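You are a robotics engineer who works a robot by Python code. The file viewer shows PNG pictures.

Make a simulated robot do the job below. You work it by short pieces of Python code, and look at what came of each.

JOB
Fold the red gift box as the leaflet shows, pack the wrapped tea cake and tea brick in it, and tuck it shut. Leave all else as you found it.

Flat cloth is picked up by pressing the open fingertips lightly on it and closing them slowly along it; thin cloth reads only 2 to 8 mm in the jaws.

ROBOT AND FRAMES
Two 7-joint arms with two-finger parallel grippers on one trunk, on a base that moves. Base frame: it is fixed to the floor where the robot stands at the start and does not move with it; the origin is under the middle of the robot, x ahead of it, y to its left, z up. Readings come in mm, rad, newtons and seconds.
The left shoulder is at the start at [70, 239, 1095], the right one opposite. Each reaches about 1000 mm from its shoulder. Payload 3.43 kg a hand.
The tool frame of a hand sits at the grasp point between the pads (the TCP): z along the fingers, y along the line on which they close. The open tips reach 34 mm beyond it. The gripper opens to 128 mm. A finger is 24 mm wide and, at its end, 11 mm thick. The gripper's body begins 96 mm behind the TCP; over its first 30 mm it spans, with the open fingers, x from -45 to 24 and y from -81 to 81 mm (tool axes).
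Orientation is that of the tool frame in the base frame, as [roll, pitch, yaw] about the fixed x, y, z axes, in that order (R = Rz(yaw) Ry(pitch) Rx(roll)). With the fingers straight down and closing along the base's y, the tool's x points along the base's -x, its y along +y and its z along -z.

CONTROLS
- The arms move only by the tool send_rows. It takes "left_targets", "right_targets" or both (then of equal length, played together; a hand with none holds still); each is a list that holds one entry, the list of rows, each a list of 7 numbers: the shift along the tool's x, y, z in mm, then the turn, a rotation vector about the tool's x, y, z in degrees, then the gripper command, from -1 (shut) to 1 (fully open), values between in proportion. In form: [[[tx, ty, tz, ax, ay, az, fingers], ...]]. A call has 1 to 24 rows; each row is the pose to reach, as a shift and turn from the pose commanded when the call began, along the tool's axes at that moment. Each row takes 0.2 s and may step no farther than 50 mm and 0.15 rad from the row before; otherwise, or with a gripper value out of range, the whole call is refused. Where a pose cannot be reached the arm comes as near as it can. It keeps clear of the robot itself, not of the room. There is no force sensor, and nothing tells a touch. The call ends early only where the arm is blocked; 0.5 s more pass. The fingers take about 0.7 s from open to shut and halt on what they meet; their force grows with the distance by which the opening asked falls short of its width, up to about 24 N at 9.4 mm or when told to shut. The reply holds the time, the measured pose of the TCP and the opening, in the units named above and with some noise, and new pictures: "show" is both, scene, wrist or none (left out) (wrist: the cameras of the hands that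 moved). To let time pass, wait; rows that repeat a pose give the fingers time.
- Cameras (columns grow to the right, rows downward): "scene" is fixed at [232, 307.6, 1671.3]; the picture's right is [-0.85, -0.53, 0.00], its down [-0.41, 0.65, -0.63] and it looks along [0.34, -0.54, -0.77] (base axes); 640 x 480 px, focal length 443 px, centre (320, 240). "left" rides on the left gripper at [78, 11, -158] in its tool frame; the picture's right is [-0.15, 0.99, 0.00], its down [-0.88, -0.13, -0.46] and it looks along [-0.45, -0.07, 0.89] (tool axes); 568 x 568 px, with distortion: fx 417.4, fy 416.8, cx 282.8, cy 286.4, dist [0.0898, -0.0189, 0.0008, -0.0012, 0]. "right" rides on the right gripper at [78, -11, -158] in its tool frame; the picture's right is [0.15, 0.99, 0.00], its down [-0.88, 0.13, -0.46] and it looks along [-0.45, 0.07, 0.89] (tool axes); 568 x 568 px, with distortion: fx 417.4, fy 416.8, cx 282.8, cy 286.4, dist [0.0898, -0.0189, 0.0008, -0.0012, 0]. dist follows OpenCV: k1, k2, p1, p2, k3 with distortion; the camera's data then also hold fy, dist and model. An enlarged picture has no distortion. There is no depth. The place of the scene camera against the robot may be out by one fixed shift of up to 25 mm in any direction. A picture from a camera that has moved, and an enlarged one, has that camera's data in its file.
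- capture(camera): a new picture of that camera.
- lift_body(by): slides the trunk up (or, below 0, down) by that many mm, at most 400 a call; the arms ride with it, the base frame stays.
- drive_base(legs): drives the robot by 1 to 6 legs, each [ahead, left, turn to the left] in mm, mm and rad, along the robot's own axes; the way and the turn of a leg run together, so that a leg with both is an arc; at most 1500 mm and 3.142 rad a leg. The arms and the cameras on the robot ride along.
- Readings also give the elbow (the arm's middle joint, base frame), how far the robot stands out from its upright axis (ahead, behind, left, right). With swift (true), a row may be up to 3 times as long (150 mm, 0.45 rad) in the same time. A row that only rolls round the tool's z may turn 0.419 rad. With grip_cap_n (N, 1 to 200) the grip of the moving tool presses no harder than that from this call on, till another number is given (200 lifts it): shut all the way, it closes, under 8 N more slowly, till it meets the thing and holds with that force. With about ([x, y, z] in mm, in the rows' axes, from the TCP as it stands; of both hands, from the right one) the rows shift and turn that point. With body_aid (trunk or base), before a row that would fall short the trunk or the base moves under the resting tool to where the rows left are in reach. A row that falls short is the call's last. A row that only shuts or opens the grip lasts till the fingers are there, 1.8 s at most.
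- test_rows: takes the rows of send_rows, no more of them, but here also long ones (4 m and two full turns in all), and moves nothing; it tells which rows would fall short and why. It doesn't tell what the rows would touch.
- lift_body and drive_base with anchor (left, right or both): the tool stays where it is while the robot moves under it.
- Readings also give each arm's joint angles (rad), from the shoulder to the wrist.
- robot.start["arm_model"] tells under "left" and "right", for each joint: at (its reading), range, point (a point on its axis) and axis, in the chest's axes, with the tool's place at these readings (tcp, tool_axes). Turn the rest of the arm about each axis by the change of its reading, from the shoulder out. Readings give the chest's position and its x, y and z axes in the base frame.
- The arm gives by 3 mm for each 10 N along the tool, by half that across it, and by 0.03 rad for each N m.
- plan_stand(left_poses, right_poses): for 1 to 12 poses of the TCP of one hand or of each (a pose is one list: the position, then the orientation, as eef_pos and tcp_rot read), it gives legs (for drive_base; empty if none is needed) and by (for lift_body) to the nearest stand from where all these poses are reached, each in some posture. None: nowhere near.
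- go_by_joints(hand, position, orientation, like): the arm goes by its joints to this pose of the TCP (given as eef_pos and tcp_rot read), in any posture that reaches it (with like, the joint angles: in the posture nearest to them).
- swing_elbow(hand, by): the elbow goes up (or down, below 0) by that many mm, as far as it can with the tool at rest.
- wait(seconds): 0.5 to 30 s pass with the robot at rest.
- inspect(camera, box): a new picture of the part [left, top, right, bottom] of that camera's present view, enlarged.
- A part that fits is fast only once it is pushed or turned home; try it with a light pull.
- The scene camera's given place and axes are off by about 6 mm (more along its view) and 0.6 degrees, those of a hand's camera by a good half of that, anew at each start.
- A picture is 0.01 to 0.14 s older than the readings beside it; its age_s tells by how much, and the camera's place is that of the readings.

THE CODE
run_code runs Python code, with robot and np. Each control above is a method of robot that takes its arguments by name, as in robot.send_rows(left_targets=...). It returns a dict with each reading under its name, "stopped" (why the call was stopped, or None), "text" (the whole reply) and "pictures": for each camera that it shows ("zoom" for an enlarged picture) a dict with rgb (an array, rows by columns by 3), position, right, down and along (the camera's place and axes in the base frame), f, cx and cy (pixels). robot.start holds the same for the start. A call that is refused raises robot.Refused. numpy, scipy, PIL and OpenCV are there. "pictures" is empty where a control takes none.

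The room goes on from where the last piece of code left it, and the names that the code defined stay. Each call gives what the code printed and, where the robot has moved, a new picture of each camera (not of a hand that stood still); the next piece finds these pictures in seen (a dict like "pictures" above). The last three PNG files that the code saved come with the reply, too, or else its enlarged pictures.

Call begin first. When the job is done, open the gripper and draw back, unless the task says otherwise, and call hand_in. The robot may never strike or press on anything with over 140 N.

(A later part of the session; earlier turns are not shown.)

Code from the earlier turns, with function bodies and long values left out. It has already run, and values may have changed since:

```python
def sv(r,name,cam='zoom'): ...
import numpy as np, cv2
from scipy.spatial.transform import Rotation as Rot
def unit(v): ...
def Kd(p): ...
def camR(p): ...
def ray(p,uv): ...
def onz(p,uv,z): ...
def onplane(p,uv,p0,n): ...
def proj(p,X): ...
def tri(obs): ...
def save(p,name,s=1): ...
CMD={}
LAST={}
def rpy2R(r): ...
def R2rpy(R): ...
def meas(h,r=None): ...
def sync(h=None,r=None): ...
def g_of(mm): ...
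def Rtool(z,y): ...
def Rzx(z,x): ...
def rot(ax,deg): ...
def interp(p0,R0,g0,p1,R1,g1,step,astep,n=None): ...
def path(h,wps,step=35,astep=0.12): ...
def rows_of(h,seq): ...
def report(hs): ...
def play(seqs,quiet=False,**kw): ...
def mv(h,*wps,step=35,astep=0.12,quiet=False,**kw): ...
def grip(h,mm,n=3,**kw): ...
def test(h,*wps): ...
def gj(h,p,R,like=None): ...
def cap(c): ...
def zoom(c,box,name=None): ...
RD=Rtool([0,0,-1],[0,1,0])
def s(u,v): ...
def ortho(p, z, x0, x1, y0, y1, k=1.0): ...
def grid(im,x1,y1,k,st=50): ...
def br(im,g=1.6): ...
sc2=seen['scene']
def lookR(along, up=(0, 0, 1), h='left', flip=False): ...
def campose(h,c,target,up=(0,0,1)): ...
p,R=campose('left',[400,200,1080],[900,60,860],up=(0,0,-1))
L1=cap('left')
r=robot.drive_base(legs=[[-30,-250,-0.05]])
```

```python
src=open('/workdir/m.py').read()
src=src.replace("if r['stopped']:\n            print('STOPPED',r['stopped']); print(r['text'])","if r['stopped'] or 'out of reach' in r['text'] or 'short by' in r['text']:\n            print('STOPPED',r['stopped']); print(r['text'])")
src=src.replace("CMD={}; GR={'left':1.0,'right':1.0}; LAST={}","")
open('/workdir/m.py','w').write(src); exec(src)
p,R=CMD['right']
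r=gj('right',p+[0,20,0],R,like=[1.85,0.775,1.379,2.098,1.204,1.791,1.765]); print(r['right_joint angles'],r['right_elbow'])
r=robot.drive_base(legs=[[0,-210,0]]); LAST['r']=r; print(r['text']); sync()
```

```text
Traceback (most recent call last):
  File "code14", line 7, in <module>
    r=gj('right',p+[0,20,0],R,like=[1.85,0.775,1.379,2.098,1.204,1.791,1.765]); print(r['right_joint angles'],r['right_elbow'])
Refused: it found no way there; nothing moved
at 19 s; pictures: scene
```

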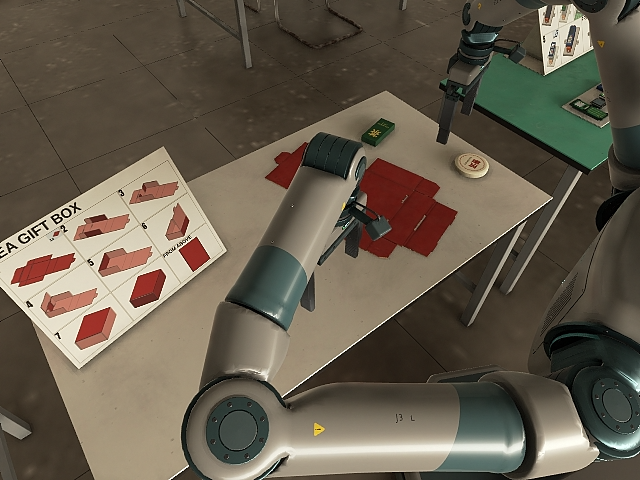

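```python
open('/workdir/k.py','w').write('''
AM=robot.start['arm_model']
def chest():
    r=LAST['r']; return np.array(r['chest position']),np.array(r['chest axes']).T
def fk(h,q,full=False,ch=None):
    m=AM[h]; R=np.eye(3); t=np.zeros(3); pts=[]
    for i in range(7):
        a=unit(m['axis'][i]); c=np.array(m['point'][i]); pts.append(R@c+t)
        Ri=Rot.from_rotvec(a*(q[i]-m['at'][i])).as_matrix()
        t=R@(c-Ri@c)+t; R=R@Ri
    p=R@np.array(m['tcp'])+t; Rt=R@np.array(m['tool_axes']).T
    c,C=ch or chest()
    if full: return C@p+c,C@Rt,np.array([C@x+c for x in pts])
    return C@p+c,C@Rt
from scipy.optimize import least_squares
def ik(h,p,R,q0,w=0.5,elbow=None):
    rg=np.array(AM[h]['range']); q0=np.clip(q0,rg[:,0]+1e-3,rg[:,1]-1e-3)
    def f(q):
        a,B,pts=fk(h,q,True)
        e=[a-p,200*Rot.from_matrix(B@R.T).as_rotvec(),w*(q-q0)]
        if elbow is not None: e.append(0.02*(pts[3]-elbow))
        return np.concatenate(e)
    s=least_squares(f,q0,bounds=(rg[:,0],rg[:,1]))
    return s.x,float(np.linalg.norm(s.fun[:6]))
def J(h): return np.array(LAST['r'][h+'_joint angles'])
''')
exec(open('/workdir/k.py').read())
np.set_printoptions(precision=2,suppress=True,linewidth=150)
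print(fk('right',J('right'),True)); print(meas('right'))
print(fk('left',J('left'))); print(meas('left'))
p,R=CMD['right']
qn=np.array([1.85,0.775,1.379,2.098,1.204,1.791,1.765])
for a in np.linspace(0,1,6):
    q,e=ik('right',p,R,J('right')*(1-a)+qn*a); print(a,q,e,fk('right',q,True)[2][3])
```

```text
(array([ 426.94, -610.94, 1042.72]), array([[-1.  ,  0.05,  0.  ],
       [ 0.05,  1.  , -0.  ],
       [-0.  , -0.  , -1.  ]]), array([[  25.06, -413.68, 1094.89],
       [  21.19, -489.78, 1095.01],
       [  77.03, -456.41, 1205.93],
       [ 233.06, -397.45, 1457.18],
       [ 311.52, -466.12, 1414.83],
       [ 426.39, -609.81, 1278.72],
       [ 426.55, -610.08, 1223.72]]))
(array([ 431. , -612.7, 1042.5]), array([[-1.  ,  0.05,  0.  ],
       [ 0.05,  1.  , -0.  ],
       [-0.  , -0.  , -1.  ]]))
(array([ 449.51,  -70.61, 1040.88]), array([[-1.  ,  0.05,  0.  ],
       [ 0.05,  1.  , -0.  ],
       [-0.  , -0.  , -1.  ]]))
(array([ 453.3,  -71.8, 1040.2]), array([[-1.  ,  0.05, -0.  ],
       [ 0.05,  1.  , -0.  ],
       [ 0.  , -0.  , -1.  ]]))
0.0 [ 2.68 -0.28  2.55  2.03  0.6   0.94  2.3 ] 3.743188014857817e-05 [ 236.17 -400.56 1456.12]
0.2 [ 2.61 -0.37  2.43  2.03  0.73  1.02  2.17] 0.00036985630919795126 [ 256.21 -367.77 1433.32]
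0.4 [ 2.57 -0.4   2.38  2.03  0.78  1.06  2.12] 0.0012619837133773864 [ 265.24 -354.83 1421.82]
0.6000000000000001 [ 2.57 -0.4   2.38  2.03  0.78  1.06  2.12] 0.0024951052603321413 [ 265.24 -354.83 1421.81]
0.8 [ 2.57 -0.4   2.38  2.03  0.78  1.06  2.12] 0.003734526673285478 [ 265.24 -354.83 1421.81]
1.0 [ 1.73 -0.4   1.25  1.94  1.26  2.01  1.53] 54.23315338604449 [ 427.17 -371.36 1170.57]
at 19 s; pictures: none, as the robot has not moved
```

```python
for q7 in (-1.76,1.76):
    q,e=ik('right',p,R,np.array([1.85,0.775,-1.379,2.098,-1.204,1.791,q7])); print(q,e,fk('right',q,True)[2][3])
    if e<1: qq=q
try:
    r=gj('right',p,R,like=qq); print(r['right_joint angles'],r['right_elbow'])
except robot.Refused as ex: print(ex)
```

```text
[ 1.83  1.06 -1.37  2.03 -1.25  1.89 -2.1 ] 0.0006497838943658456 [ 229.94 -859.02 1163.27]
[ 2.53  0.85 -2.57  1.66 -0.68  1.45  3.  ] 135.92637260877478 [ 197.85 -808.9  1322.03]
it found no way there; nothing moved
at 19 s; pictures: scene
```

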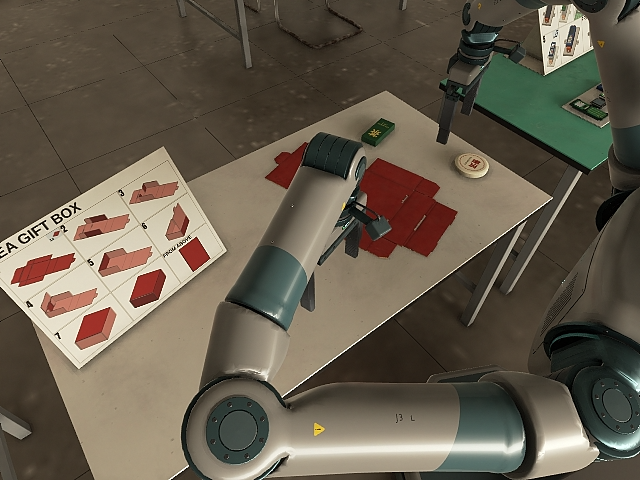

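```python
st=[J('right'),np.array([2.35,0.1,2.0,1.2,0.5,0.6,1.5]),np.array([1.9,0.35,0.8,0.6,0.1,0.3,0.5]),np.array([1.85,0.55,-0.6,0.6,-0.5,0.4,-0.6]),np.array([1.85,0.8,-1.3,1.3,-1.1,1.1,-1.5]),qq]
for a,b in zip(st[:-1],st[1:]):
    for t in (0.25,0.5,0.75,1):
        P,Rr,pts=fk('right',a+(b-a)*t,True); print(P.round(),Rr[:,2],pts[3].round())
    print()
```

```text
[ 490. -720. 1077.] [ 0.14 -0.17 -0.98] [ 263. -443. 1447.]
[ 528. -838. 1121.] [ 0.22 -0.36 -0.91] [ 289. -488. 1431.]
[ 544. -952. 1174.] [ 0.25 -0.56 -0.79] [ 311. -533. 1409.]
[  547. -1050.  1235.] [ 0.24 -0.74 -0.62] [ 328. -577. 1383.]

[  482. -1138.  1338.] [ 0.05 -0.94 -0.33] [ 346. -607. 1350.]
[  459. -1161.  1453.] [-0.06 -1.    0.04] [ 360. -634. 1316.]
[  497. -1133.  1545.] [-0.03 -0.92  0.39] [ 371. -657. 1281.]
[  592. -1078.  1576.] [ 0.16 -0.77  0.62] [ 378. -677. 1244.]

[  585. -1006.  1655.] [ 0.15 -0.55  0.82] [ 372. -688. 1245.]
[ 616. -915. 1694.] [ 0.24 -0.28  0.93] [ 368. -697. 1242.]
[ 679. -826. 1682.] [ 0.41 -0.01  0.91] [ 365. -706. 1235.]
[ 759. -759. 1615.] [0.63 0.19 0.76] [ 363. -715. 1225.]

[ 745. -657. 1588.] [0.62 0.51 0.6 ] [ 352. -734. 1218.]
[ 741. -573. 1503.] [0.63 0.72 0.28] [ 340. -753. 1211.]
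[ 735. -525. 1379.] [ 0.61  0.78 -0.11] [ 327. -772. 1202.]
[ 713. -519. 1238.] [ 0.54  0.68 -0.5 ] [ 312. -790. 1192.]

[ 643. -519. 1177.] [ 0.38  0.6  -0.7 ] [ 294. -810. 1185.]
[ 571. -537. 1121.] [ 0.23  0.45 -0.86] [ 273. -827. 1178.]
[ 500. -570. 1075.] [ 0.1   0.24 -0.96] [ 252. -844. 1171.]
[ 431. -613. 1043.] [ 0. -0. -1.] [ 230. -859. 1163.]
at 19 s; pictures: none, as the robot has not moved
```

```python
for q in st[1:]:
    P,Rr=fk('right',q)
    r=gj('right',P,Rr,like=q); print(r['right_joint angles'],r['right_elbow'])
```

```text
right at [  547.8 -1051.   1235.1] err [ 0.59 -1.05  0.22] rot err [ 0.15  0.17 -0.13] open 128.1
[2.344, 0.086, 1.967, 1.218, 0.56, 0.609, 1.456] [332.7, -574.4, 1382.9]
right at [  593.3 -1079.2  1575.2] err [ 0.2   0.02 -0.35] rot err [-0.14  0.03  0.04] open 128.1
[2.189, 0.257, 1.785, 0.646, 1.536, -0.543, -1.936] [346.7, -646.6, 1327.6]
right at [ 760.2 -758.7 1615.9] err [-0.77 -0.41  0.16] rot err [0.2  0.09 0.01] open 128.1
[2.08, 0.668, -1.527, 0.648, 0.92, 0.428, -1.292] [317.2, -745.8, 1272.3]
right at [ 714.7 -517.7 1237.6] err [ 0.2   0.23 -0.7 ] rot err [0.01 0.08 0.09] open 128.1
[1.838, 0.799, -1.269, 1.316, -1.124, 1.112, -1.477] [314.4, -793.3, 1192.5]
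right at [ 432.9 -611.2 1043. ] err [ 0.1   0.48 -0.08] rot err [ 0.27 -0.12 -0.08] open 128.1
[1.848, 1.059, -1.379, 2.044, -1.243, 1.883, -2.091] [231.8, -859.5, 1166.9]
at 41 s; pictures: scene
```

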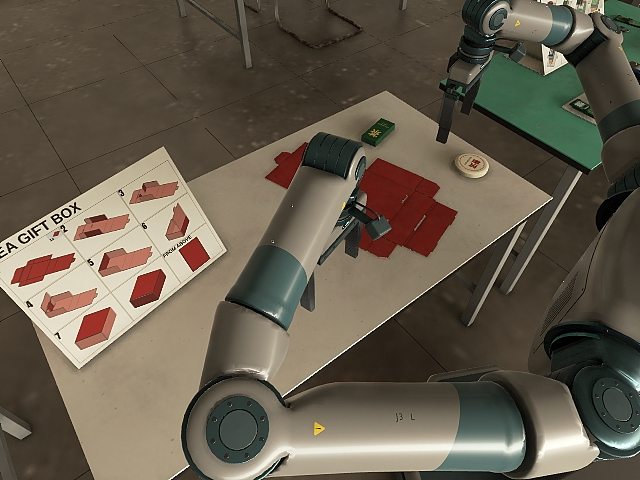

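```python
print(onz(sc2,(545,73),761),onz(sc2,(605,42),761))
r=robot.drive_base(legs=[[0,-200,0]]); LAST['r']=r; print(r['text']); sync()
```

```text
[  341.4  -1489.84   761.  ] [  191.89 -1872.29   761.  ]
t: 43.4
left_eef_pos: [443.6, -278.1, 1040.0]
left_tcp_rot: [3.139, 0.001, 3.092]
left_opening: 128.0
left_joint angles: [1.848, 0.773, -1.382, 2.096, -1.203, 1.792, -1.754]
left_elbow: [366.9, 43.8, 1192.5]
right_eef_pos: [420.3, -816.3, 1043.6]
right_tcp_rot: [3.138, 0.001, 3.085]
right_opening: 128.1
right_joint angles: [1.848, 1.059, -1.379, 2.042, -1.243, 1.885, -2.089]
right_elbow: [220.6, -1062.7, 1170.0]
trunk travel left (down, up): [-576.0, 364.0]
robot x, y, heading: [-46.7, -451.5, -0.052]
stands out: [540.0, 299.0, 589.0, 676.0]
chest position: [-42.8, -453.1, 1095.3]
chest axes: [[0.9985, -0.0539, -0.0036], [0.054, 0.9985, 0.0013], [0.0036, -0.0015, 1.0]]
at 43 s; pictures: scene, right, left
```

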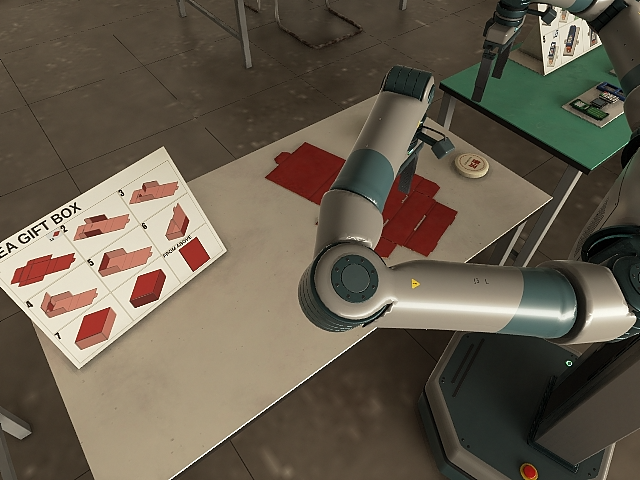

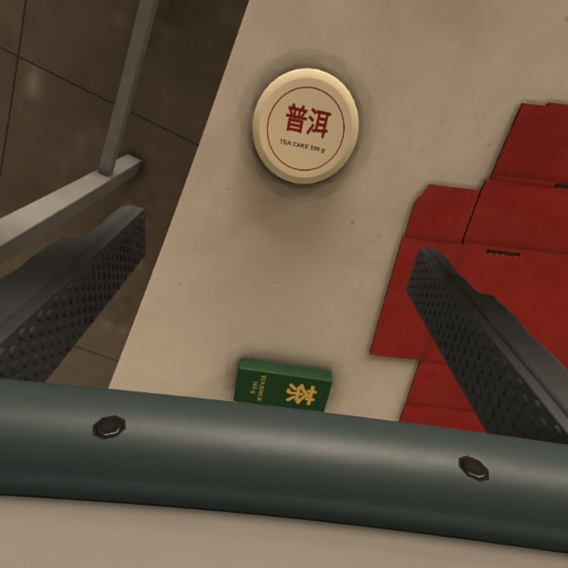

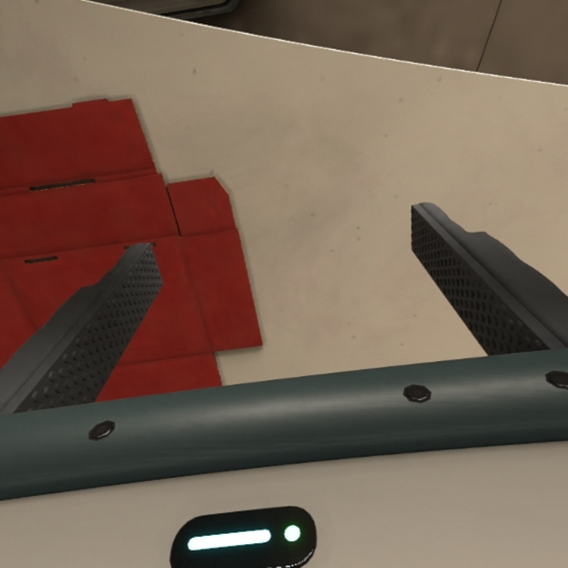

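```python
PSI=-2.8
def BR(): return rot([0,0,1],PSI)
O=np.array([497,-510,763.])
def B(u,v,w=0): return O+BR()@np.array([u,v,w],float)
RDb=BR()@RD
def snap(h):
    r=robot.wait(seconds=0.5); LAST['r']=r
    p=cap(h); p['tcp']=meas(h); p['h']=h; return p
def viewpose(h,target,dist,yaw,tilt,pitch=0):
    # tool down, yawed; tilt about box u axis ; pitch about v
    R=BR()@rot([1,0,0],tilt)@rot([0,1,0],pitch)@rot([0,0,1],yaw)@RD
    sg=1 if h=='left' else -1
    d=unit([-0.25,-0.04*sg,0.96])
    c=np.array(target)-R@d*dist
    return c-R@np.array([78,11*sg,-158.]),R
CAL={'left':[],'right':[]}
T=B(-25,0)
views={'right':[(330,0,0,0),(300,40,0,0),(300,80,15,0),(380,80,25,10),(300,20,30,0),(300,-35,20,-10),(420,0,0,-15),(300,0,-15,15)],
       'left':[(330,0,0,0),(300,-40,0,0),(300,-80,-15,0),(380,-80,-25,10),(300,-20,-30,0),(300,35,-20,-10),(420,0,0,-15),(300,0,15,15)]}
for h in views:
    for v in views[h]:
        p,R=viewpose(h,T,*v); q,e=ik(h,p,R,J(h)); print(h,p.round(),q,round(e,1))
```

```text
right [ 467. -511.  924.] [ 1.65  0.38 -1.5   1.93 -1.46  1.64 -1.59] 0.0
right [ 475. -508.  895.] [ 1.6   0.37 -1.5   1.91 -1.52  1.63 -2.3 ] 0.0
right [ 472. -541.  891.] [ 1.53  0.58 -1.45  2.06 -1.57  1.42 -3.  ] 15.0
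right [ 504. -614.  942.] [ 1.1   0.48 -0.64  1.93 -1.52  2.01 -3.  ] 62.6
right [ 471. -575.  877.] [ 1.38  0.79 -1.36  2.06 -1.48  1.2  -2.26] 0.0
right [ 448. -554.  885.] [ 1.4   0.69 -1.34  2.25 -1.76  1.4  -0.96] 0.0
right [ 381. -510.  995.] [ 1.83  0.36 -1.42  2.3  -1.47  1.68 -1.2 ] 0.0
right [ 510. -479.  886.] [ 1.62  0.11 -1.61  1.42 -1.33  1.86 -1.78] 0.0
left [ 467. -506.  924.] [ 1.68  0.24 -1.53  1.83 -1.45  1.61 -1.54] 0.0
left [ 475. -510.  895.] [ 1.62  0.23 -1.54  1.81 -1.51  1.6  -2.25] 0.0
left [ 475. -477.  891.] [ 1.51  0.44 -1.43  1.97 -1.57  1.44 -3.  ] 2.4
left [ 515. -407.  942.] [ 1.13  0.39 -0.7   1.9  -1.57  1.97 -3.  ] 48.7
left [ 478. -443.  877.] [ 1.4   0.66 -1.38  2.05 -1.55  1.19 -2.13] 0.0
left [ 453. -461.  885.] [ 1.43  0.53 -1.37  2.2  -1.81  1.41 -0.84] 0.0
left [ 381. -498.  995.] [ 1.85  0.21 -1.45  2.18 -1.48  1.66 -1.15] 0.0
left [ 507. -542.  886.] [ 1.62 -0.03 -1.63  1.27 -1.31  1.85 -1.78] 0.0
at 43 s; pictures: none, as the robot has not moved
```

```python
PARK={'left':(B(0,300,260),RDb),'right':(B(0,-300,260),RDb)}
mv('left',PARK['left'])
views['right']=[(330,0,0,0),(300,40,0,0),(330,20,25,0),(400,-40,20,-10),(320,-90,10,0),(330,-135,0,0),(330,-180,0,10),(380,-90,20,15),(420,0,0,-15),(320,0,-15,15)]
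views['left']=[(d,-y,-t,pp) for d,y,t,pp in views['right']]
def calrun(h):
    for v in views[h]:
        p,R=viewpose(h,T,*v)
        mv(h,(p,R),astep=0.14,step=45,quiet=True); CAL[h].append(snap(h)); print(J(h))
    mv(h,PARK[h],astep=0.14,step=45)
calrun('right')
def sheet(ims,name,cols=4,sz=284):
    ims=[cv2.resize(i['rgb'] if isinstance(i,dict) else i,(sz,sz),interpolation=cv2.INTER_AREA) for i in ims]
    while len(ims)%cols: ims.append(np.zeros_like(ims[0]))
    save(np.vstack([np.hstack(ims[i:i+cols]) for i in range(0,len(ims),cols)]),name)
sheet(CAL['right'],'a.png')
```

```text
left at [ 510.9 -208.1 1022.3] err [-0.75  2.26 -0.7 ] rot err [-0.03  0.12 -0.1 ] open 128.0
[ 1.71  0.38 -1.57  1.93 -1.44  1.57 -1.59]
[ 1.64  0.37 -1.57  1.91 -1.5   1.58 -2.3 ]
[ 1.52  0.77 -1.42  2.09 -1.44  1.27 -2.19]
[ 1.72  0.75 -1.41  2.35 -1.51  1.35 -0.79]
[ 1.68  0.52 -1.55  2.01 -1.45  1.43 -0.09]
[ 1.76  0.36 -1.62  1.9  -1.39  1.53  0.74]
[ 1.77  0.32 -1.68  1.67 -1.23  1.55  1.32]
[ 1.58  0.55 -1.35  1.65 -1.15  1.6  -0.47]
[ 1.82  0.35 -1.4   2.3  -1.47  1.71 -1.19]
[ 1.75  0.09 -1.74  1.42 -1.19  1.77 -1.8 ]
right at [ 484.9 -807.2 1021. ] err [ 2.55  2.44 -2.  ] rot err [0.1  0.22 0.02] open 128.1
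at 73 s; pictures: scene, right, left, a.png
```

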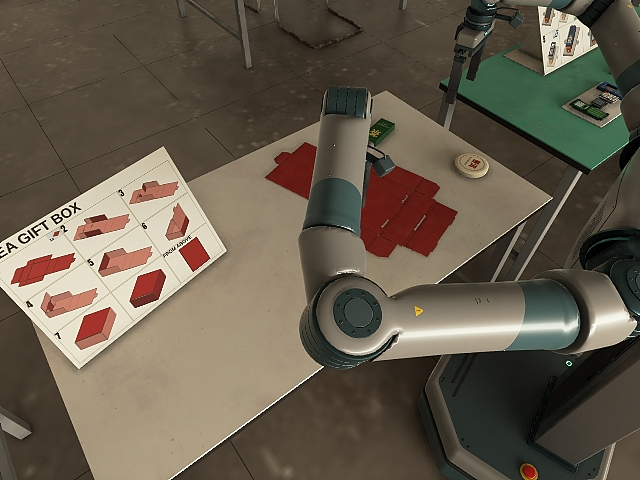

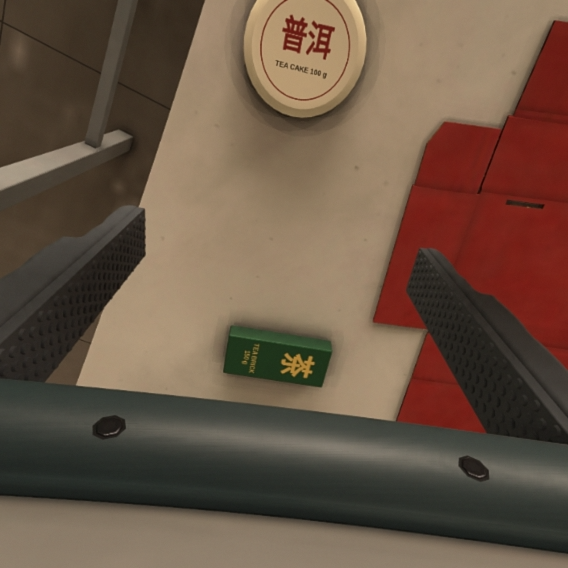

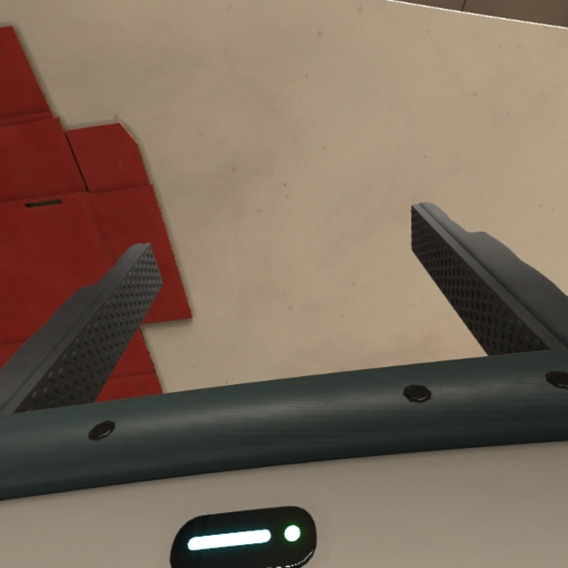

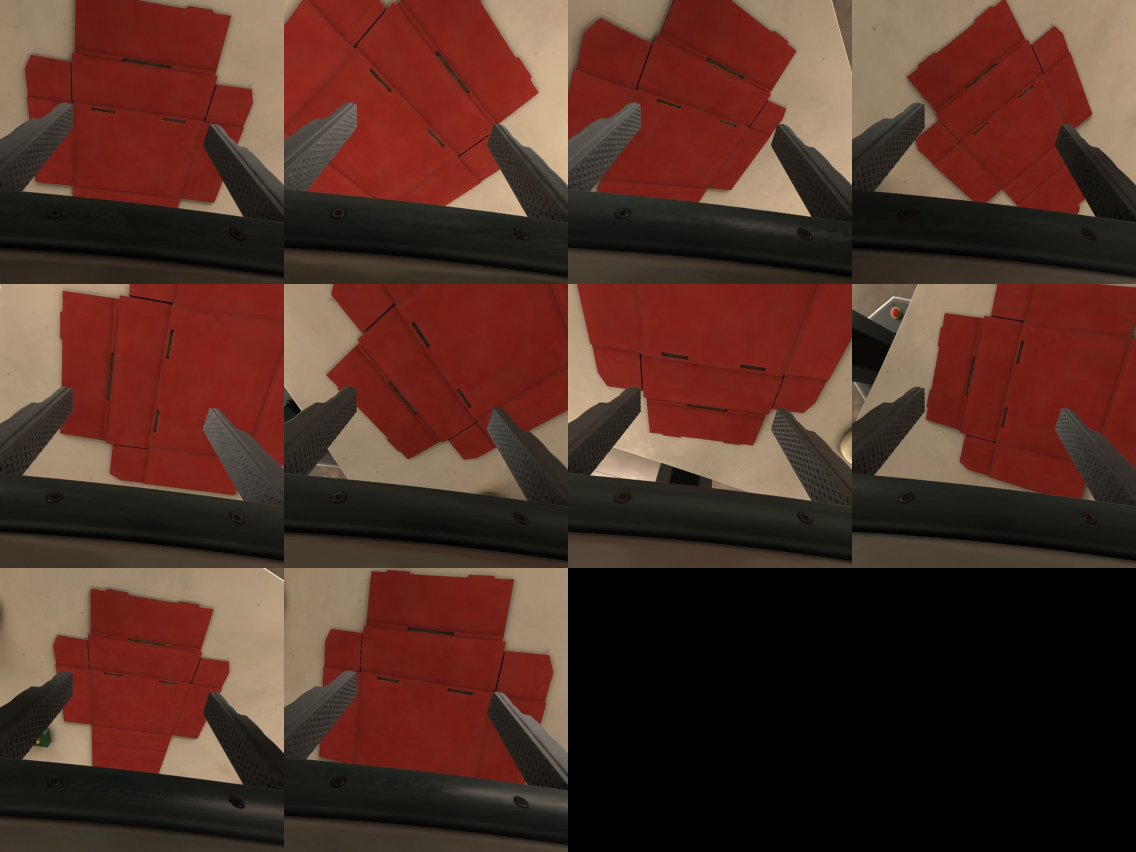

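```python
calrun('left')
feat0=np.array([B(7,56.5),B(7,-56.5),B(-71,0)])
def slots(p):
    im=p['rgb'].astype(float); red=(im[...,0]-im[...,1])/(im.sum(2)+1)
    med=np.median(red[red>0.35]); m=(red<med*0.62).astype(np.uint8)
    n,lab,stt,cen=cv2.connectedComponentsWithStats(m)
    out=[]
    for uv in proj(p,feat0):
        c=[i for i in range(1,n) if 40<stt[i,4]<1500 and np.linalg.norm(cen[i]-uv)<25]
        out.append(cen[max(c,key=lambda i:stt[i,4])] if c else None)
    return out
OBS=[]
for h in CAL:
    for p in CAL[h]:
        sl=slots(p); pr=proj(p,feat0)
        print(h,[None if a is None else (a-b).round(1).tolist() for a,b in zip(sl,pr)])
        for j,a in enumerate(sl):
            if a is not None: OBS.append((h,p,j,a))
```

```text
[ 1.73  0.25 -1.56  1.85 -1.41  1.57 -1.54]
[ 1.66  0.24 -1.55  1.83 -1.48  1.58 -2.25]
[ 1.52  0.64 -1.41  2.07 -1.48  1.27 -2.06]
[ 1.72  0.59 -1.39  2.3  -1.54  1.37 -0.67]
[ 1.67  0.39 -1.52  1.94 -1.45  1.44 -0.02]
[ 1.76  0.23 -1.59  1.81 -1.39  1.54  0.79]
[ 1.77  0.2  -1.65  1.58 -1.21  1.56  1.36]
[ 1.58  0.44 -1.33  1.62 -1.18  1.59 -0.38]
[ 1.83  0.21 -1.39  2.19 -1.47  1.72 -1.15]
[ 1.75 -0.03 -1.72  1.29 -1.17  1.79 -1.8 ]
left at [ 512.3 -210.  1021.7] err [ 0.65  0.36 -1.3 ] rot err [-0.31  0.13  0.02] open 128.0
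left [[-2.5, -3.3], [1.6, -3.5], [-0.2, -0.2]]
left [[-4.6, -3.6], [-0.5, -5.9], [1.2, -3.9]]
left [[-2.3, -3.5], [2.0, -4.1], [4.6, -2.5]]
left [[-1.6, -1.9], [1.1, 0.9], [-2.5, 0.7]]
left [[0.8, -4.1], [1.0, -0.3], [-2.5, -3.3]]
left [[2.3, -2.4], [-1.2, 1.3], [0.1, -5.0]]
left [[2.7, -0.7], [-1.9, -0.7], [-1.9, -3.7]]
left [[0.6, -2.3], [0.9, 1.1], [-2.3, -1.7]]
left [[-2.6, -2.5], None, [0.2, -1.1]]
left [[-3.5, -1.7], [1.2, -2.3], [-2.5, 1.5]]
right [[-0.5, 0.9], [0.2, 1.1], [-0.9, 1.8]]
right [[-3.5, -1.4], [-3.4, -0.8], [-5.4, -2.2]]
right [[-0.3, -1.6], [-0.4, -1.6], [-2.3, -2.9]]
right [[-0.4, 0.6], [-0.7, 0.5], [-0.8, 1.3]]
right [[0.4, -0.6], [0.4, -1.2], [0.8, -1.5]]
right [[0.8, -1.9], [1.0, -1.6], [0.8, -3.1]]
right [[-1.7, -2.7], [-0.7, -2.5], [-0.9, -2.3]]
right [[-0.5, 1.7], [-0.2, 0.1], [0.5, 1.6]]
right [[2.5, 0.6], [0.7, 0.6], [0.3, 0.5]]
right [[0.2, 2.7], [1.4, 3.0], [0.9, 3.8]]
at 100 s; pictures: scene
```

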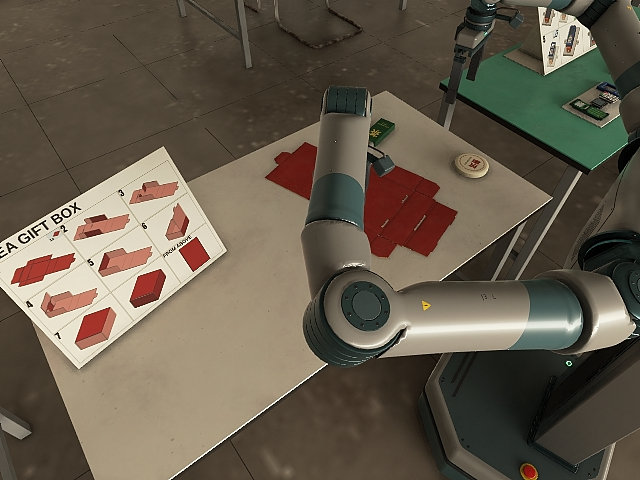

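```python
def corr(p,x):
    R=camR(p); q=dict(p); q['position']=np.array(p['position'])+R@x[:3]
    R2=R@Rot.from_rotvec(np.radians(x[3:6])).as_matrix(); q['right'],q['down'],q['along']=R2.T
    return q
def res(x):
    e=[]
    for h,p,j,a in OBS:
        xx=x[:6] if h=='left' else x[6:12]
        e.append(proj(corr(p,xx),x[12+3*j:15+3*j])[0]-a)
    return np.concatenate(e+[x[:3]/3,x[3:6]/.4,x[6:9]/3,x[9:12]/.4])
s_=least_squares(res,np.r_[np.zeros(12),feat0.ravel()])
X=s_.x; print(X[:6],X[6:12],X[12:].reshape(3,3),np.sqrt(np.mean(s_.fun[:-12]**2)))
print(np.sqrt(np.diag(np.linalg.inv(s_.jac.T@s_.jac))))
CORR={'left':X[:6],'right':X[6:12]}
# noise of readings
ps=[]
for i in range(8):
    r=robot.wait(seconds=0.5); ps.append(np.r_[r['left_eef_pos'],r['right_eef_pos']])
print(np.std(ps,0),np.mean(ps,0),CMD['left'][0],CMD['right'][0])
cs=np.array([cap('left')['position'] for i in range(5)]); print(cs)
```

```text
[-0.17  4.99 -5.58  0.38  0.09 -0.01] [ 3.17  1.94  3.74  0.48 -0.42 -0.24] [[ 506.74 -454.13  761.02]
 [ 501.66 -566.17  761.16]
 [ 426.94 -506.77  759.09]] 1.1142840896876989
[1.23 1.28 2.08 0.19 0.21 0.29 1.12 1.17 2.03 0.18 0.19 0.29 0.39 0.41 0.61 0.39 0.43 0.62 0.33 0.28 0.57]
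[0.   0.03 0.   0.05 0.05 0.  ] [ 511.9  -209.79 1021.8   483.85 -808.06 1020.6 ] [ 511.65 -210.36 1023.  ] [ 482.35 -809.64 1023.  ]
[[ 435.7 -195.4 1180.1]
 [ 435.7 -195.4 1180.1]
 [ 435.7 -195.4 1180.1]
 [ 435.7 -195.4 1180.1]
 [ 435.7 -195.4 1180.1]]
at 104 s; pictures: scene
```

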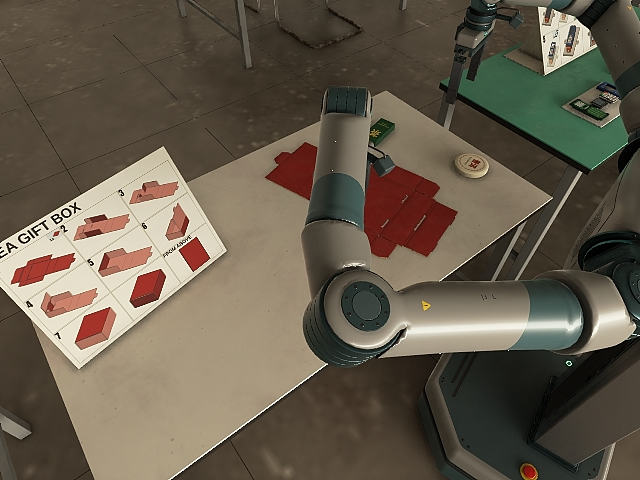

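```python
def fix(p,h):
    # p may be a zoom picture (same axes)
    q=corr(p,CORR[h]); return q
def snap(h):
    if h=='scene': return cap(h)
    p=fix(cap(h),h); p['h']=h; return p
def zm(h,box,name=None):
    p=zoom(h,box,name); return p if h=='scene' else fix(p,h)
def draw(p,lines,name=None,s=1,gain=1.0,col=(0,255,255)):
    im=cv2.resize(br(p['rgb'],gain),None,fx=s,fy=s,interpolation=cv2.INTER_CUBIC)
    for L in lines:
        L=np.array(L,float)
        if len(L)==1:
            uv=(proj(p,L)[0]+.5)*s-.5; cv2.drawMarker(im,tuple(int(round(a)) for a in uv),col,0,9,1); continue
        pts=np.vstack([np.linspace(a,b,8) for a,b in zip(L[:-1],L[1:])])
        if ((pts-p['position'])@p['along']).min()<10: continue
        uv=(proj(p,pts)+.5)*s-.5
        cv2.polylines(im,[np.round(uv*8).astype(np.int32)],False,col,1,cv2.LINE_AA,3)
    if name: save(im,name)
    return im
def fingerlines(h,op=None):
    p,R=meas(h); o=(LAST['r'][h+'_opening'] if op is None else op)/2; L=[]
    for sg in (1,-1):
        L.append([p+R@np.array(a) for a in [(-12,sg*o,-30),(-12,sg*o,34),(12,sg*o,34),(12,sg*o,-30)]])
        L.append([p+R@np.array(a) for a in [(12,sg*o,34),(12,sg*(o+11),34),(12,sg*(o+11),0)]])
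    return L
for h,n in (('left','a.png'),('right','b.png')):
    z1=zm(h,[70,180,230,340]); z2=zm(h,[370,180,530,340])
    save(np.hstack([draw(z,fingerlines(h),gain=1.6) for z in (z1,z2)]),n)
```

```text
at 104 s; pictures: a.png, b.png
```

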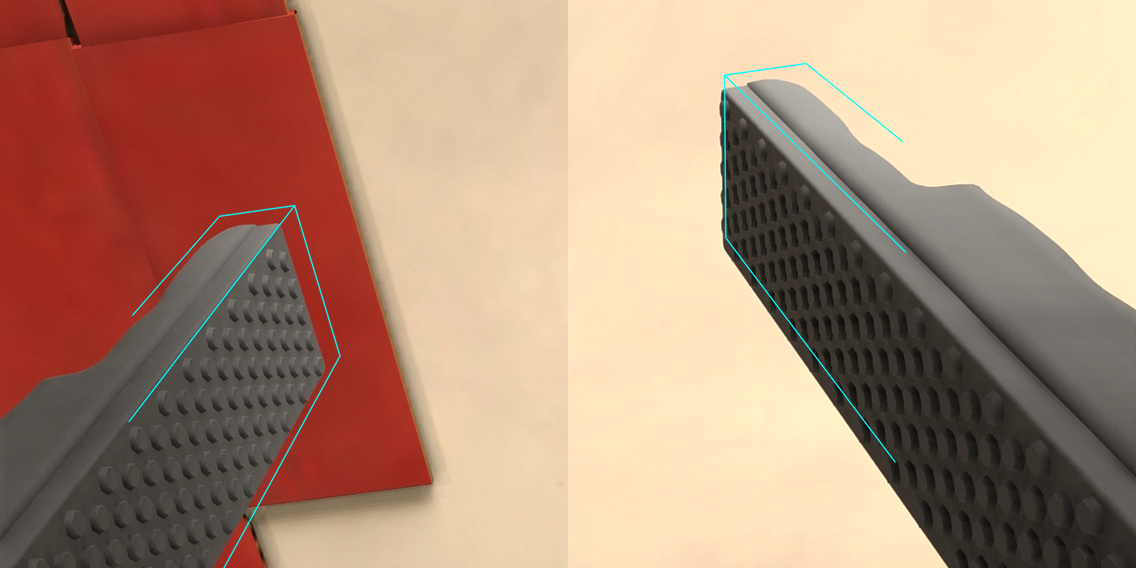

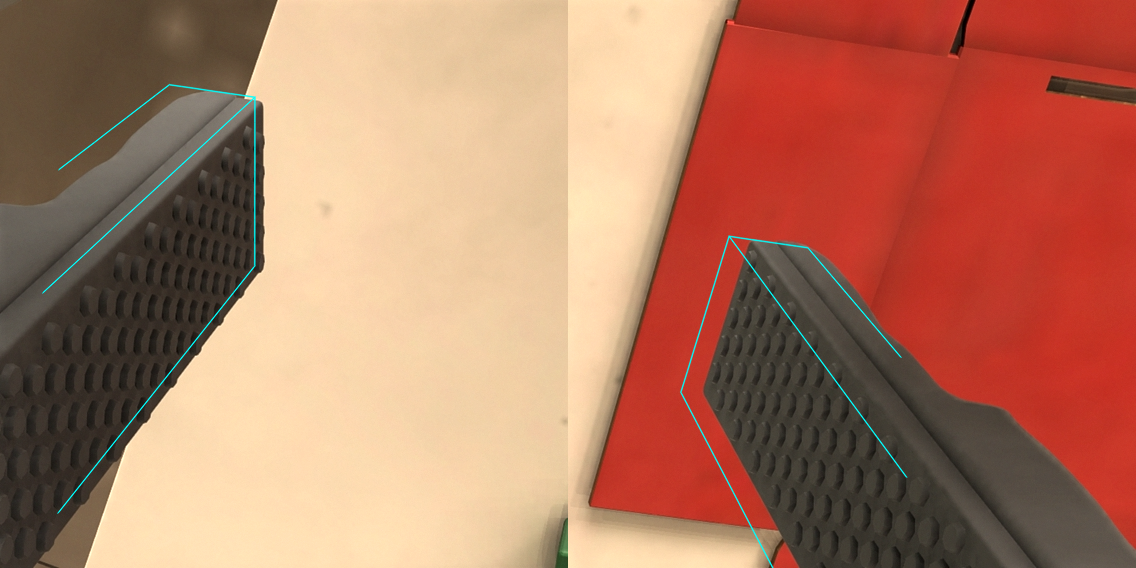

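```python
FT=[]
for h,pts in (('left',[(279,225),(325,368),(156,90),(155,247)]),('right',[(262,101),(263,266),(182,241),(136,392)])):
    z1=zoom(h,[70,180,230,340]); z2=zoom(h,[370,180,530,340]); p,R=meas(h)
    for z,uv,l in zip((z1,z1,z2,z2),pts,[(11.6,-64,34),(-11.6,-64,34),(11.6,64,34),(-11.6,64,34)]):
        FT.append((h,z,np.array(uv),p+R@np.array(l)))
def res2(x):
    e=[(proj(corr(z,x[:6] if h=='left' else x[6:12]),P)[0]-uv)/3.55*1.5 for h,z,uv,P in FT]
    return np.concatenate([res(x)]+e)
s_=least_squares(res2,X); X=s_.x; print(X[:6],X[6:12],X[12:].reshape(3,3),np.sqrt(np.mean(s_.fun[:-28]**2)),s_.fun[-16:])
CORR={'left':X[:6],'right':X[6:12]}
# low view from the left side
a=np.radians(40)
for xs in (1,-1):
    R=BR()@Rtool([0,-np.cos(a),-np.sin(a)],[xs,0,0]); p=B(80,290,60)
    print(R[:,0],ik('left',p,R,J('left')), p+R@np.array([78,11,-158]))
```

```text
[ 2.72  0.8  -2.47 -0.16 -0.37 -0.02] [-1.5   1.44  6.94  0.52  0.28  0.07] [[ 506.5  -454.65  760.98]
 [ 501.26 -565.68  761.05]
 [ 427.45 -506.68  758.8 ]] 1.2576791637901261 [ 0.56 -1.58  0.56 -0.34 -0.07 -0.5   1.    0.4  -0.46  0.21 -1.17  0.85 -0.56 -0.87 -1.49 -0.15]
[ 0.03  0.64 -0.77] (array([ 1.86,  0.82, -2.57,  1.5 , -2.86, -0.85, -2.2 ]), 47.23210518069654) [610.42 -53.82 864.81]
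[-0.03 -0.64  0.77] (array([ 1.44,  1.01, -1.67,  1.54, -0.76,  1.02, -1.37]), 0.0014001235090063213) [ 583.55 -152.9   984.31]
at 104 s; pictures: 126_zoom.png, 127_zoom.png, 128_zoom.png
```

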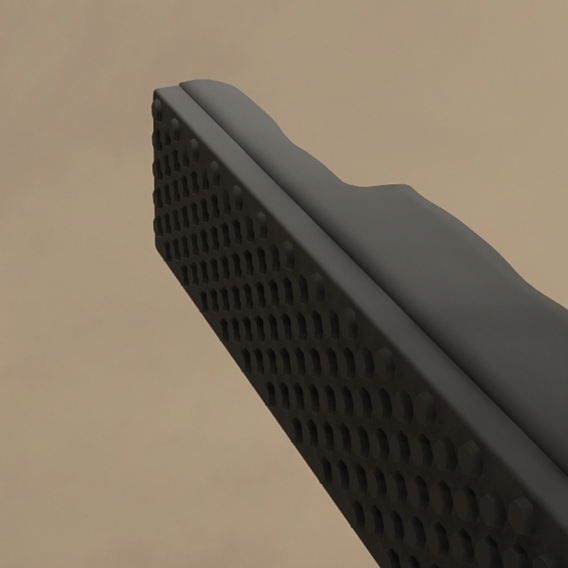

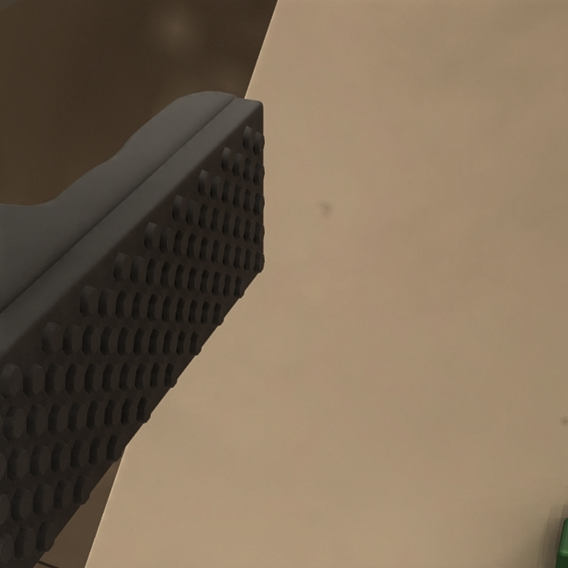

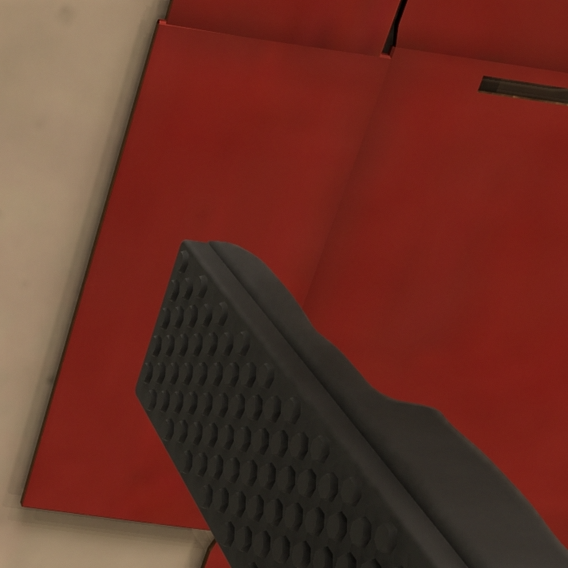

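```python
O=np.array([497.,-510,761.])
a=np.radians(20)
R=BR()@Rtool([0,-np.cos(a),-np.sin(a)],[-1,0,0]); p=B(60,330,55)
R=rot([0,0,1],20)@R
q,e=ik('left',p,R,J('left')); print(q,e,fk('left',q,True)[2].round())
print(test('left',(B(60,330,200),R),(p,R)))
```

```text
[ 1.21  1.22 -1.61  1.69 -0.29  0.67 -1.71] 0.002794169541337762 [[  33. -292. 1084.]
 [  37. -216. 1084.]
 [  85.  -97. 1068.]
 [ 224.  166. 1020.]
 [ 325.  141.  977.]
 [ 507.   29.  897.]
 [ 523.  -21.  878.]]
every row is in reach
at 104 s; pictures: scene
```

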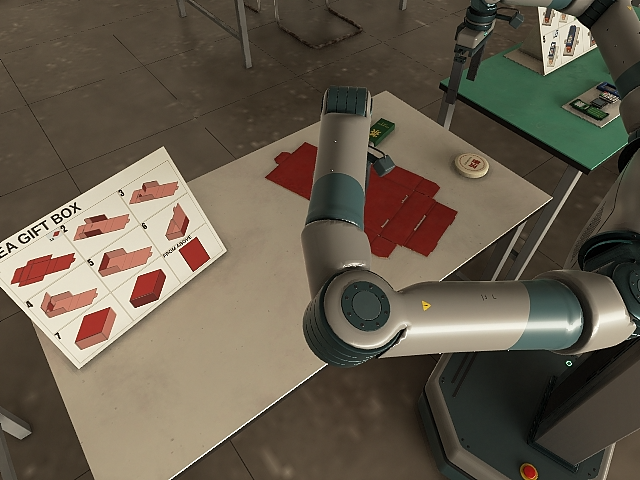

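```python
mv('left',(B(60,330,200),R),(p,R))
V=snap('left')
def zat(h,P,half,name=None,p=None):
    p=p or snap(h); uv=proj(p,P)[0]; W=p['rgb'].shape[1]; H=p['rgb'].shape[0]
    hy=half*H/W
    uv=np.clip(uv,[half,hy],[W-half,H-hy])
    return zm(h,[uv[0]-half,uv[1]-hy,uv[0]+half,uv[1]+hy],name)
z1=zat('left',B(163,169),48,p=V); z2=zat('left',B(-10,169),70,p=V); z3=zat('left',B(380,100),48,p=V)
save(np.hstack([br(z['rgb'],1.3) for z in (z1,z2,z3)]),'a.png')
```

```text
left at [ 573.5 -182.   815.5] err [ 0.45  1.32 -0.5 ] rot err [-0.17  0.12 -0.2 ] open 128.0
at 110 s; pictures: scene, left, a.png
```

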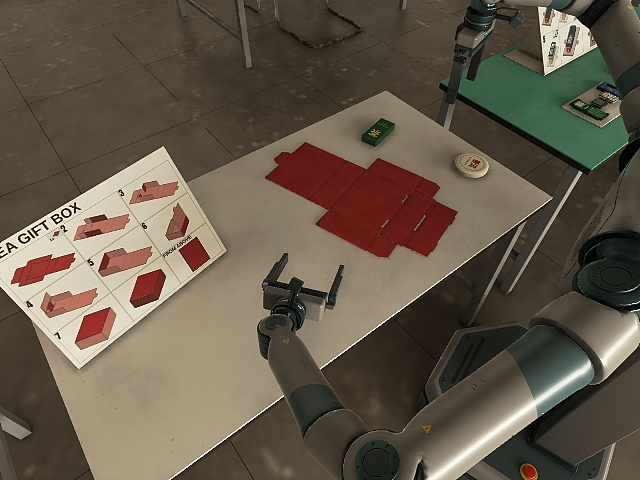

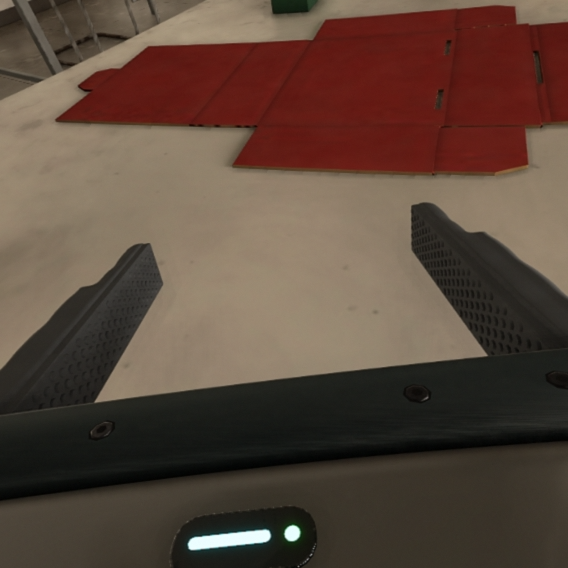

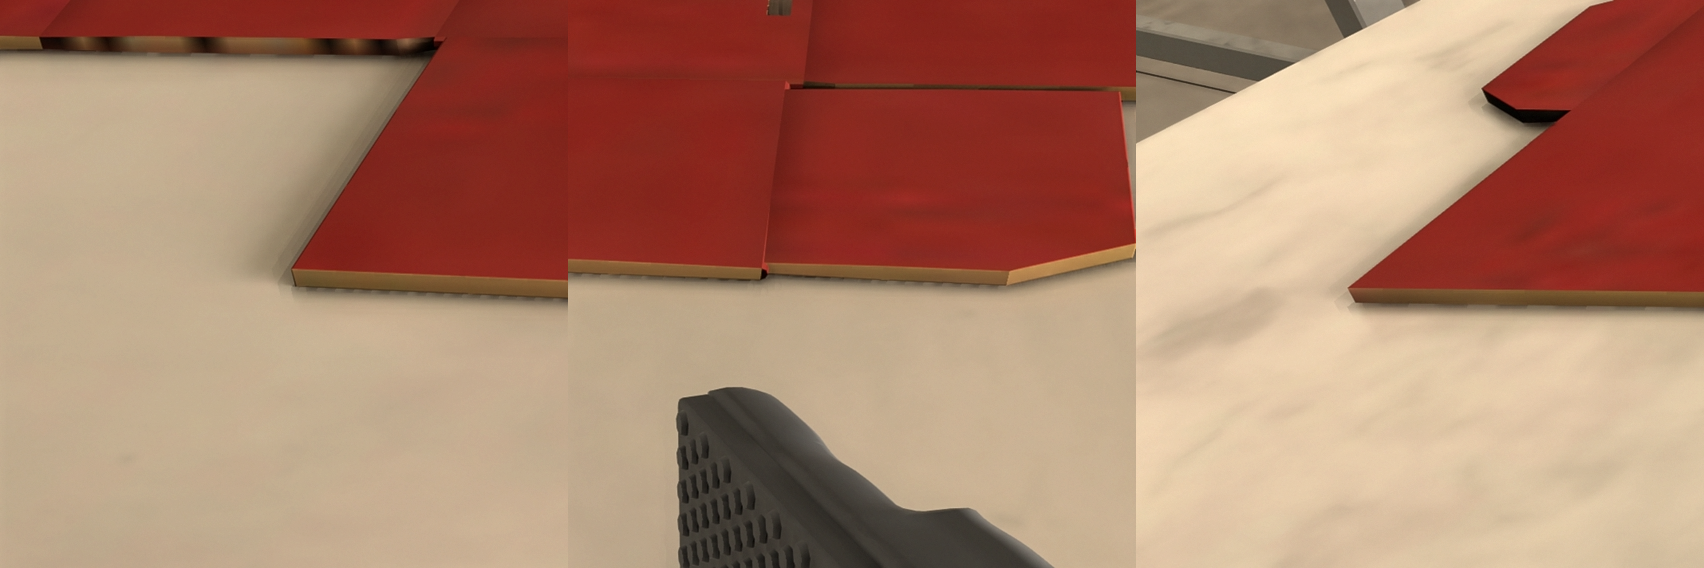

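```python
PSI=-2.7; O=np.array([496.9,-509.9,761.])
def toB(P): return (np.array(P)-O)@BR()
def Rb(tilt=0,pitch=0,yaw=0):
    # tilt>0: fingers point toward +v ; pitch>0: fingers point toward +u
    return BR()@rot([1,0,0],tilt)@rot([0,1,0],-pitch)@rot([0,0,1],yaw)@RD
def at(P,R,l=(0,0,34)): return (np.array(P)-R@np.array(l,float),R)
def tip(h,l=(0,0,34)):
    p,R=meas(h); return toB(p+R@np.array(l,float))
mv('left',(B(60,330,200),None),(B(60,260,160),Rb(-8),40),quiet=True)
R=Rb(0)
mv('right',(B(110,-100,200),R,0),at(B(110,0,15),R))
def touch(h,dirn,n,step=1.0,thr=2.0):
    d=unit(dirn); e0=np.dot(meas(h)[0]-CMD[h][0],d)
    for i in range(n):
        mv(h,(CMD[h][0]+d*step,),quiet=True); e=np.dot(meas(h)[0]-CMD[h][0],d)
        print(i,'cmd',toB(CMD[h][0]).round(1),'tip',tip(h).round(1),'lag',round(e0-e,2))
        if e0-e>thr: break
mv('right',at(B(110,0,6),R))
touch('right',[0,0,-1],14)
```

```text
right at [ 608.2 -514.7  809.8] err [ 1.42  0.38 -0.2 ] rot err [-0.26  0.01 -0.2 ] open 0.0
right at [ 607.7 -513.5  800.1] err [ 0.92  1.58 -0.9 ] rot err [-0.15  0.01 -0.2 ] open 0.0
0 cmd [110.   0.  39.] tip [111.9   0.3   3.9] lag -0.2
1 cmd [110.   0.  38.] tip [111.4  -0.1   3.1] lag 0.0
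2 cmd [110.   0.  37.] tip [111.2   0.5   1.3] lag -0.8
3 cmd [110.   0.  36.] tip [111.3   0.4   1. ] lag -0.1
4 cmd [110.   0.  35.] tip [111.5   0.2   1. ] lag 0.9
5 cmd [110.   0.  34.] tip [111.5   0.3   0.9] lag 1.8
6 cmd [110.   0.  33.] tip [111.5   0.3   0.9] lag 2.8
at 123 s; pictures: scene, right, left
```

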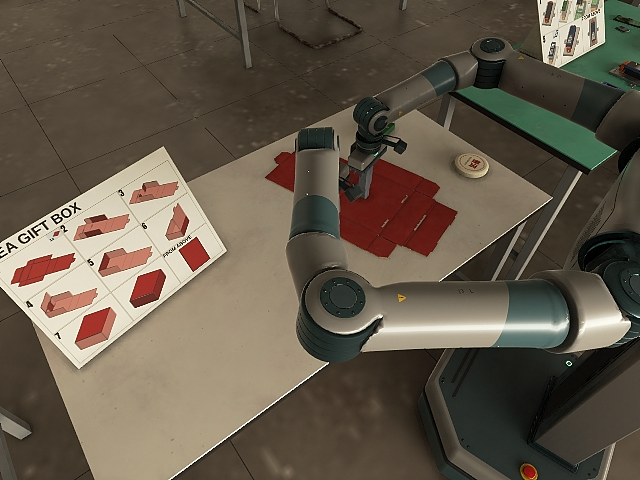

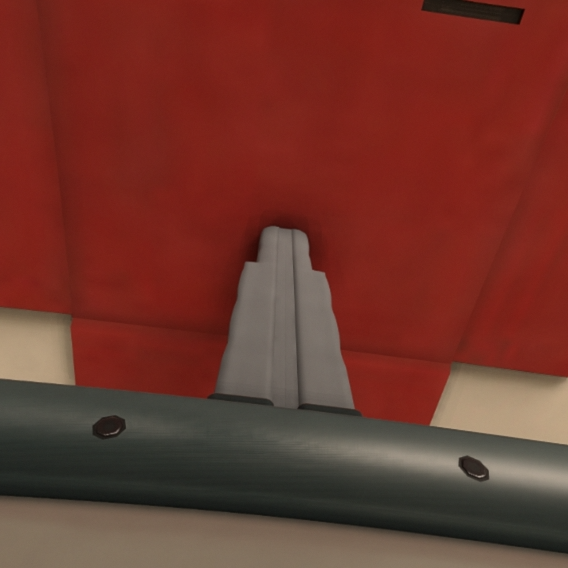

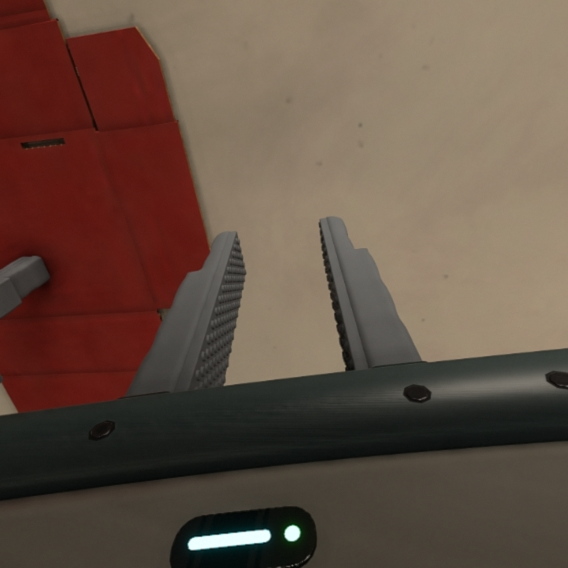

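```python
O[2]=762.
def touch(h,dirn,n,step=1.0,thr=2.0,verbose=False):
    d=unit(dirn); e0=np.dot(meas(h)[0]-CMD[h][0],d); log=[]
    for i in range(n):
        mv(h,(CMD[h][0]+d*step,),quiet=True); e=np.dot(meas(h)[0]-CMD[h][0],d)
        log.append(round(float(e0-e),1))
        if e0-e>thr: break
    print(h,'touch lags',log,'tip',tip(h).round(1)); return e0-e>thr
mv('right',at(B(110,0,20),Rb(0)),at(B(115,0,20),Rb(35)),at(B(115,0,6),Rb(35),(0,-11,34)))
touch('right',[0,0,-1],14,thr=3); print(tip('right',(0,-11,34)))
RL=Rb(-6); LP=(0,20,34)
mv('left',at(B(55,180,40),RL,LP),at(B(55,180,5),RL,LP))
touch('left',[0,0,-1],14,thr=1.2); print(tip('left',LP),tip('left',(0,31,34)),tip('left',(0,-20,34)))
```

```text
right at [ 612.6 -526.5  801.6] err [ 1.32 -0.7  -0.56] rot err [-0.02  0.    0.03] open 0.0
right touch lags [0.5, -0.9, 0.1, -0.3, 0.1, 0.8, 1.6, 2.7, 3.4] tip [116.4   7.7   6.2]
[116.38  -1.25  -0.13]
left at [ 561.7 -349.6  803.8] err [ 2.15 -0.59  0.9 ] rot err [-0.04  0.23  0.2 ] open 39.8
left touch lags [-0.2, -0.1, -1.0, 0.1, -0.3, -0.4, 0.6, 1.5] tip [ 54.6 160.3   1.5]
[ 54.47 180.17  -0.57] [ 54.39 191.11  -1.7 ] [ 54.74 140.38   3.53]
at 134 s; pictures: scene, right, left
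```

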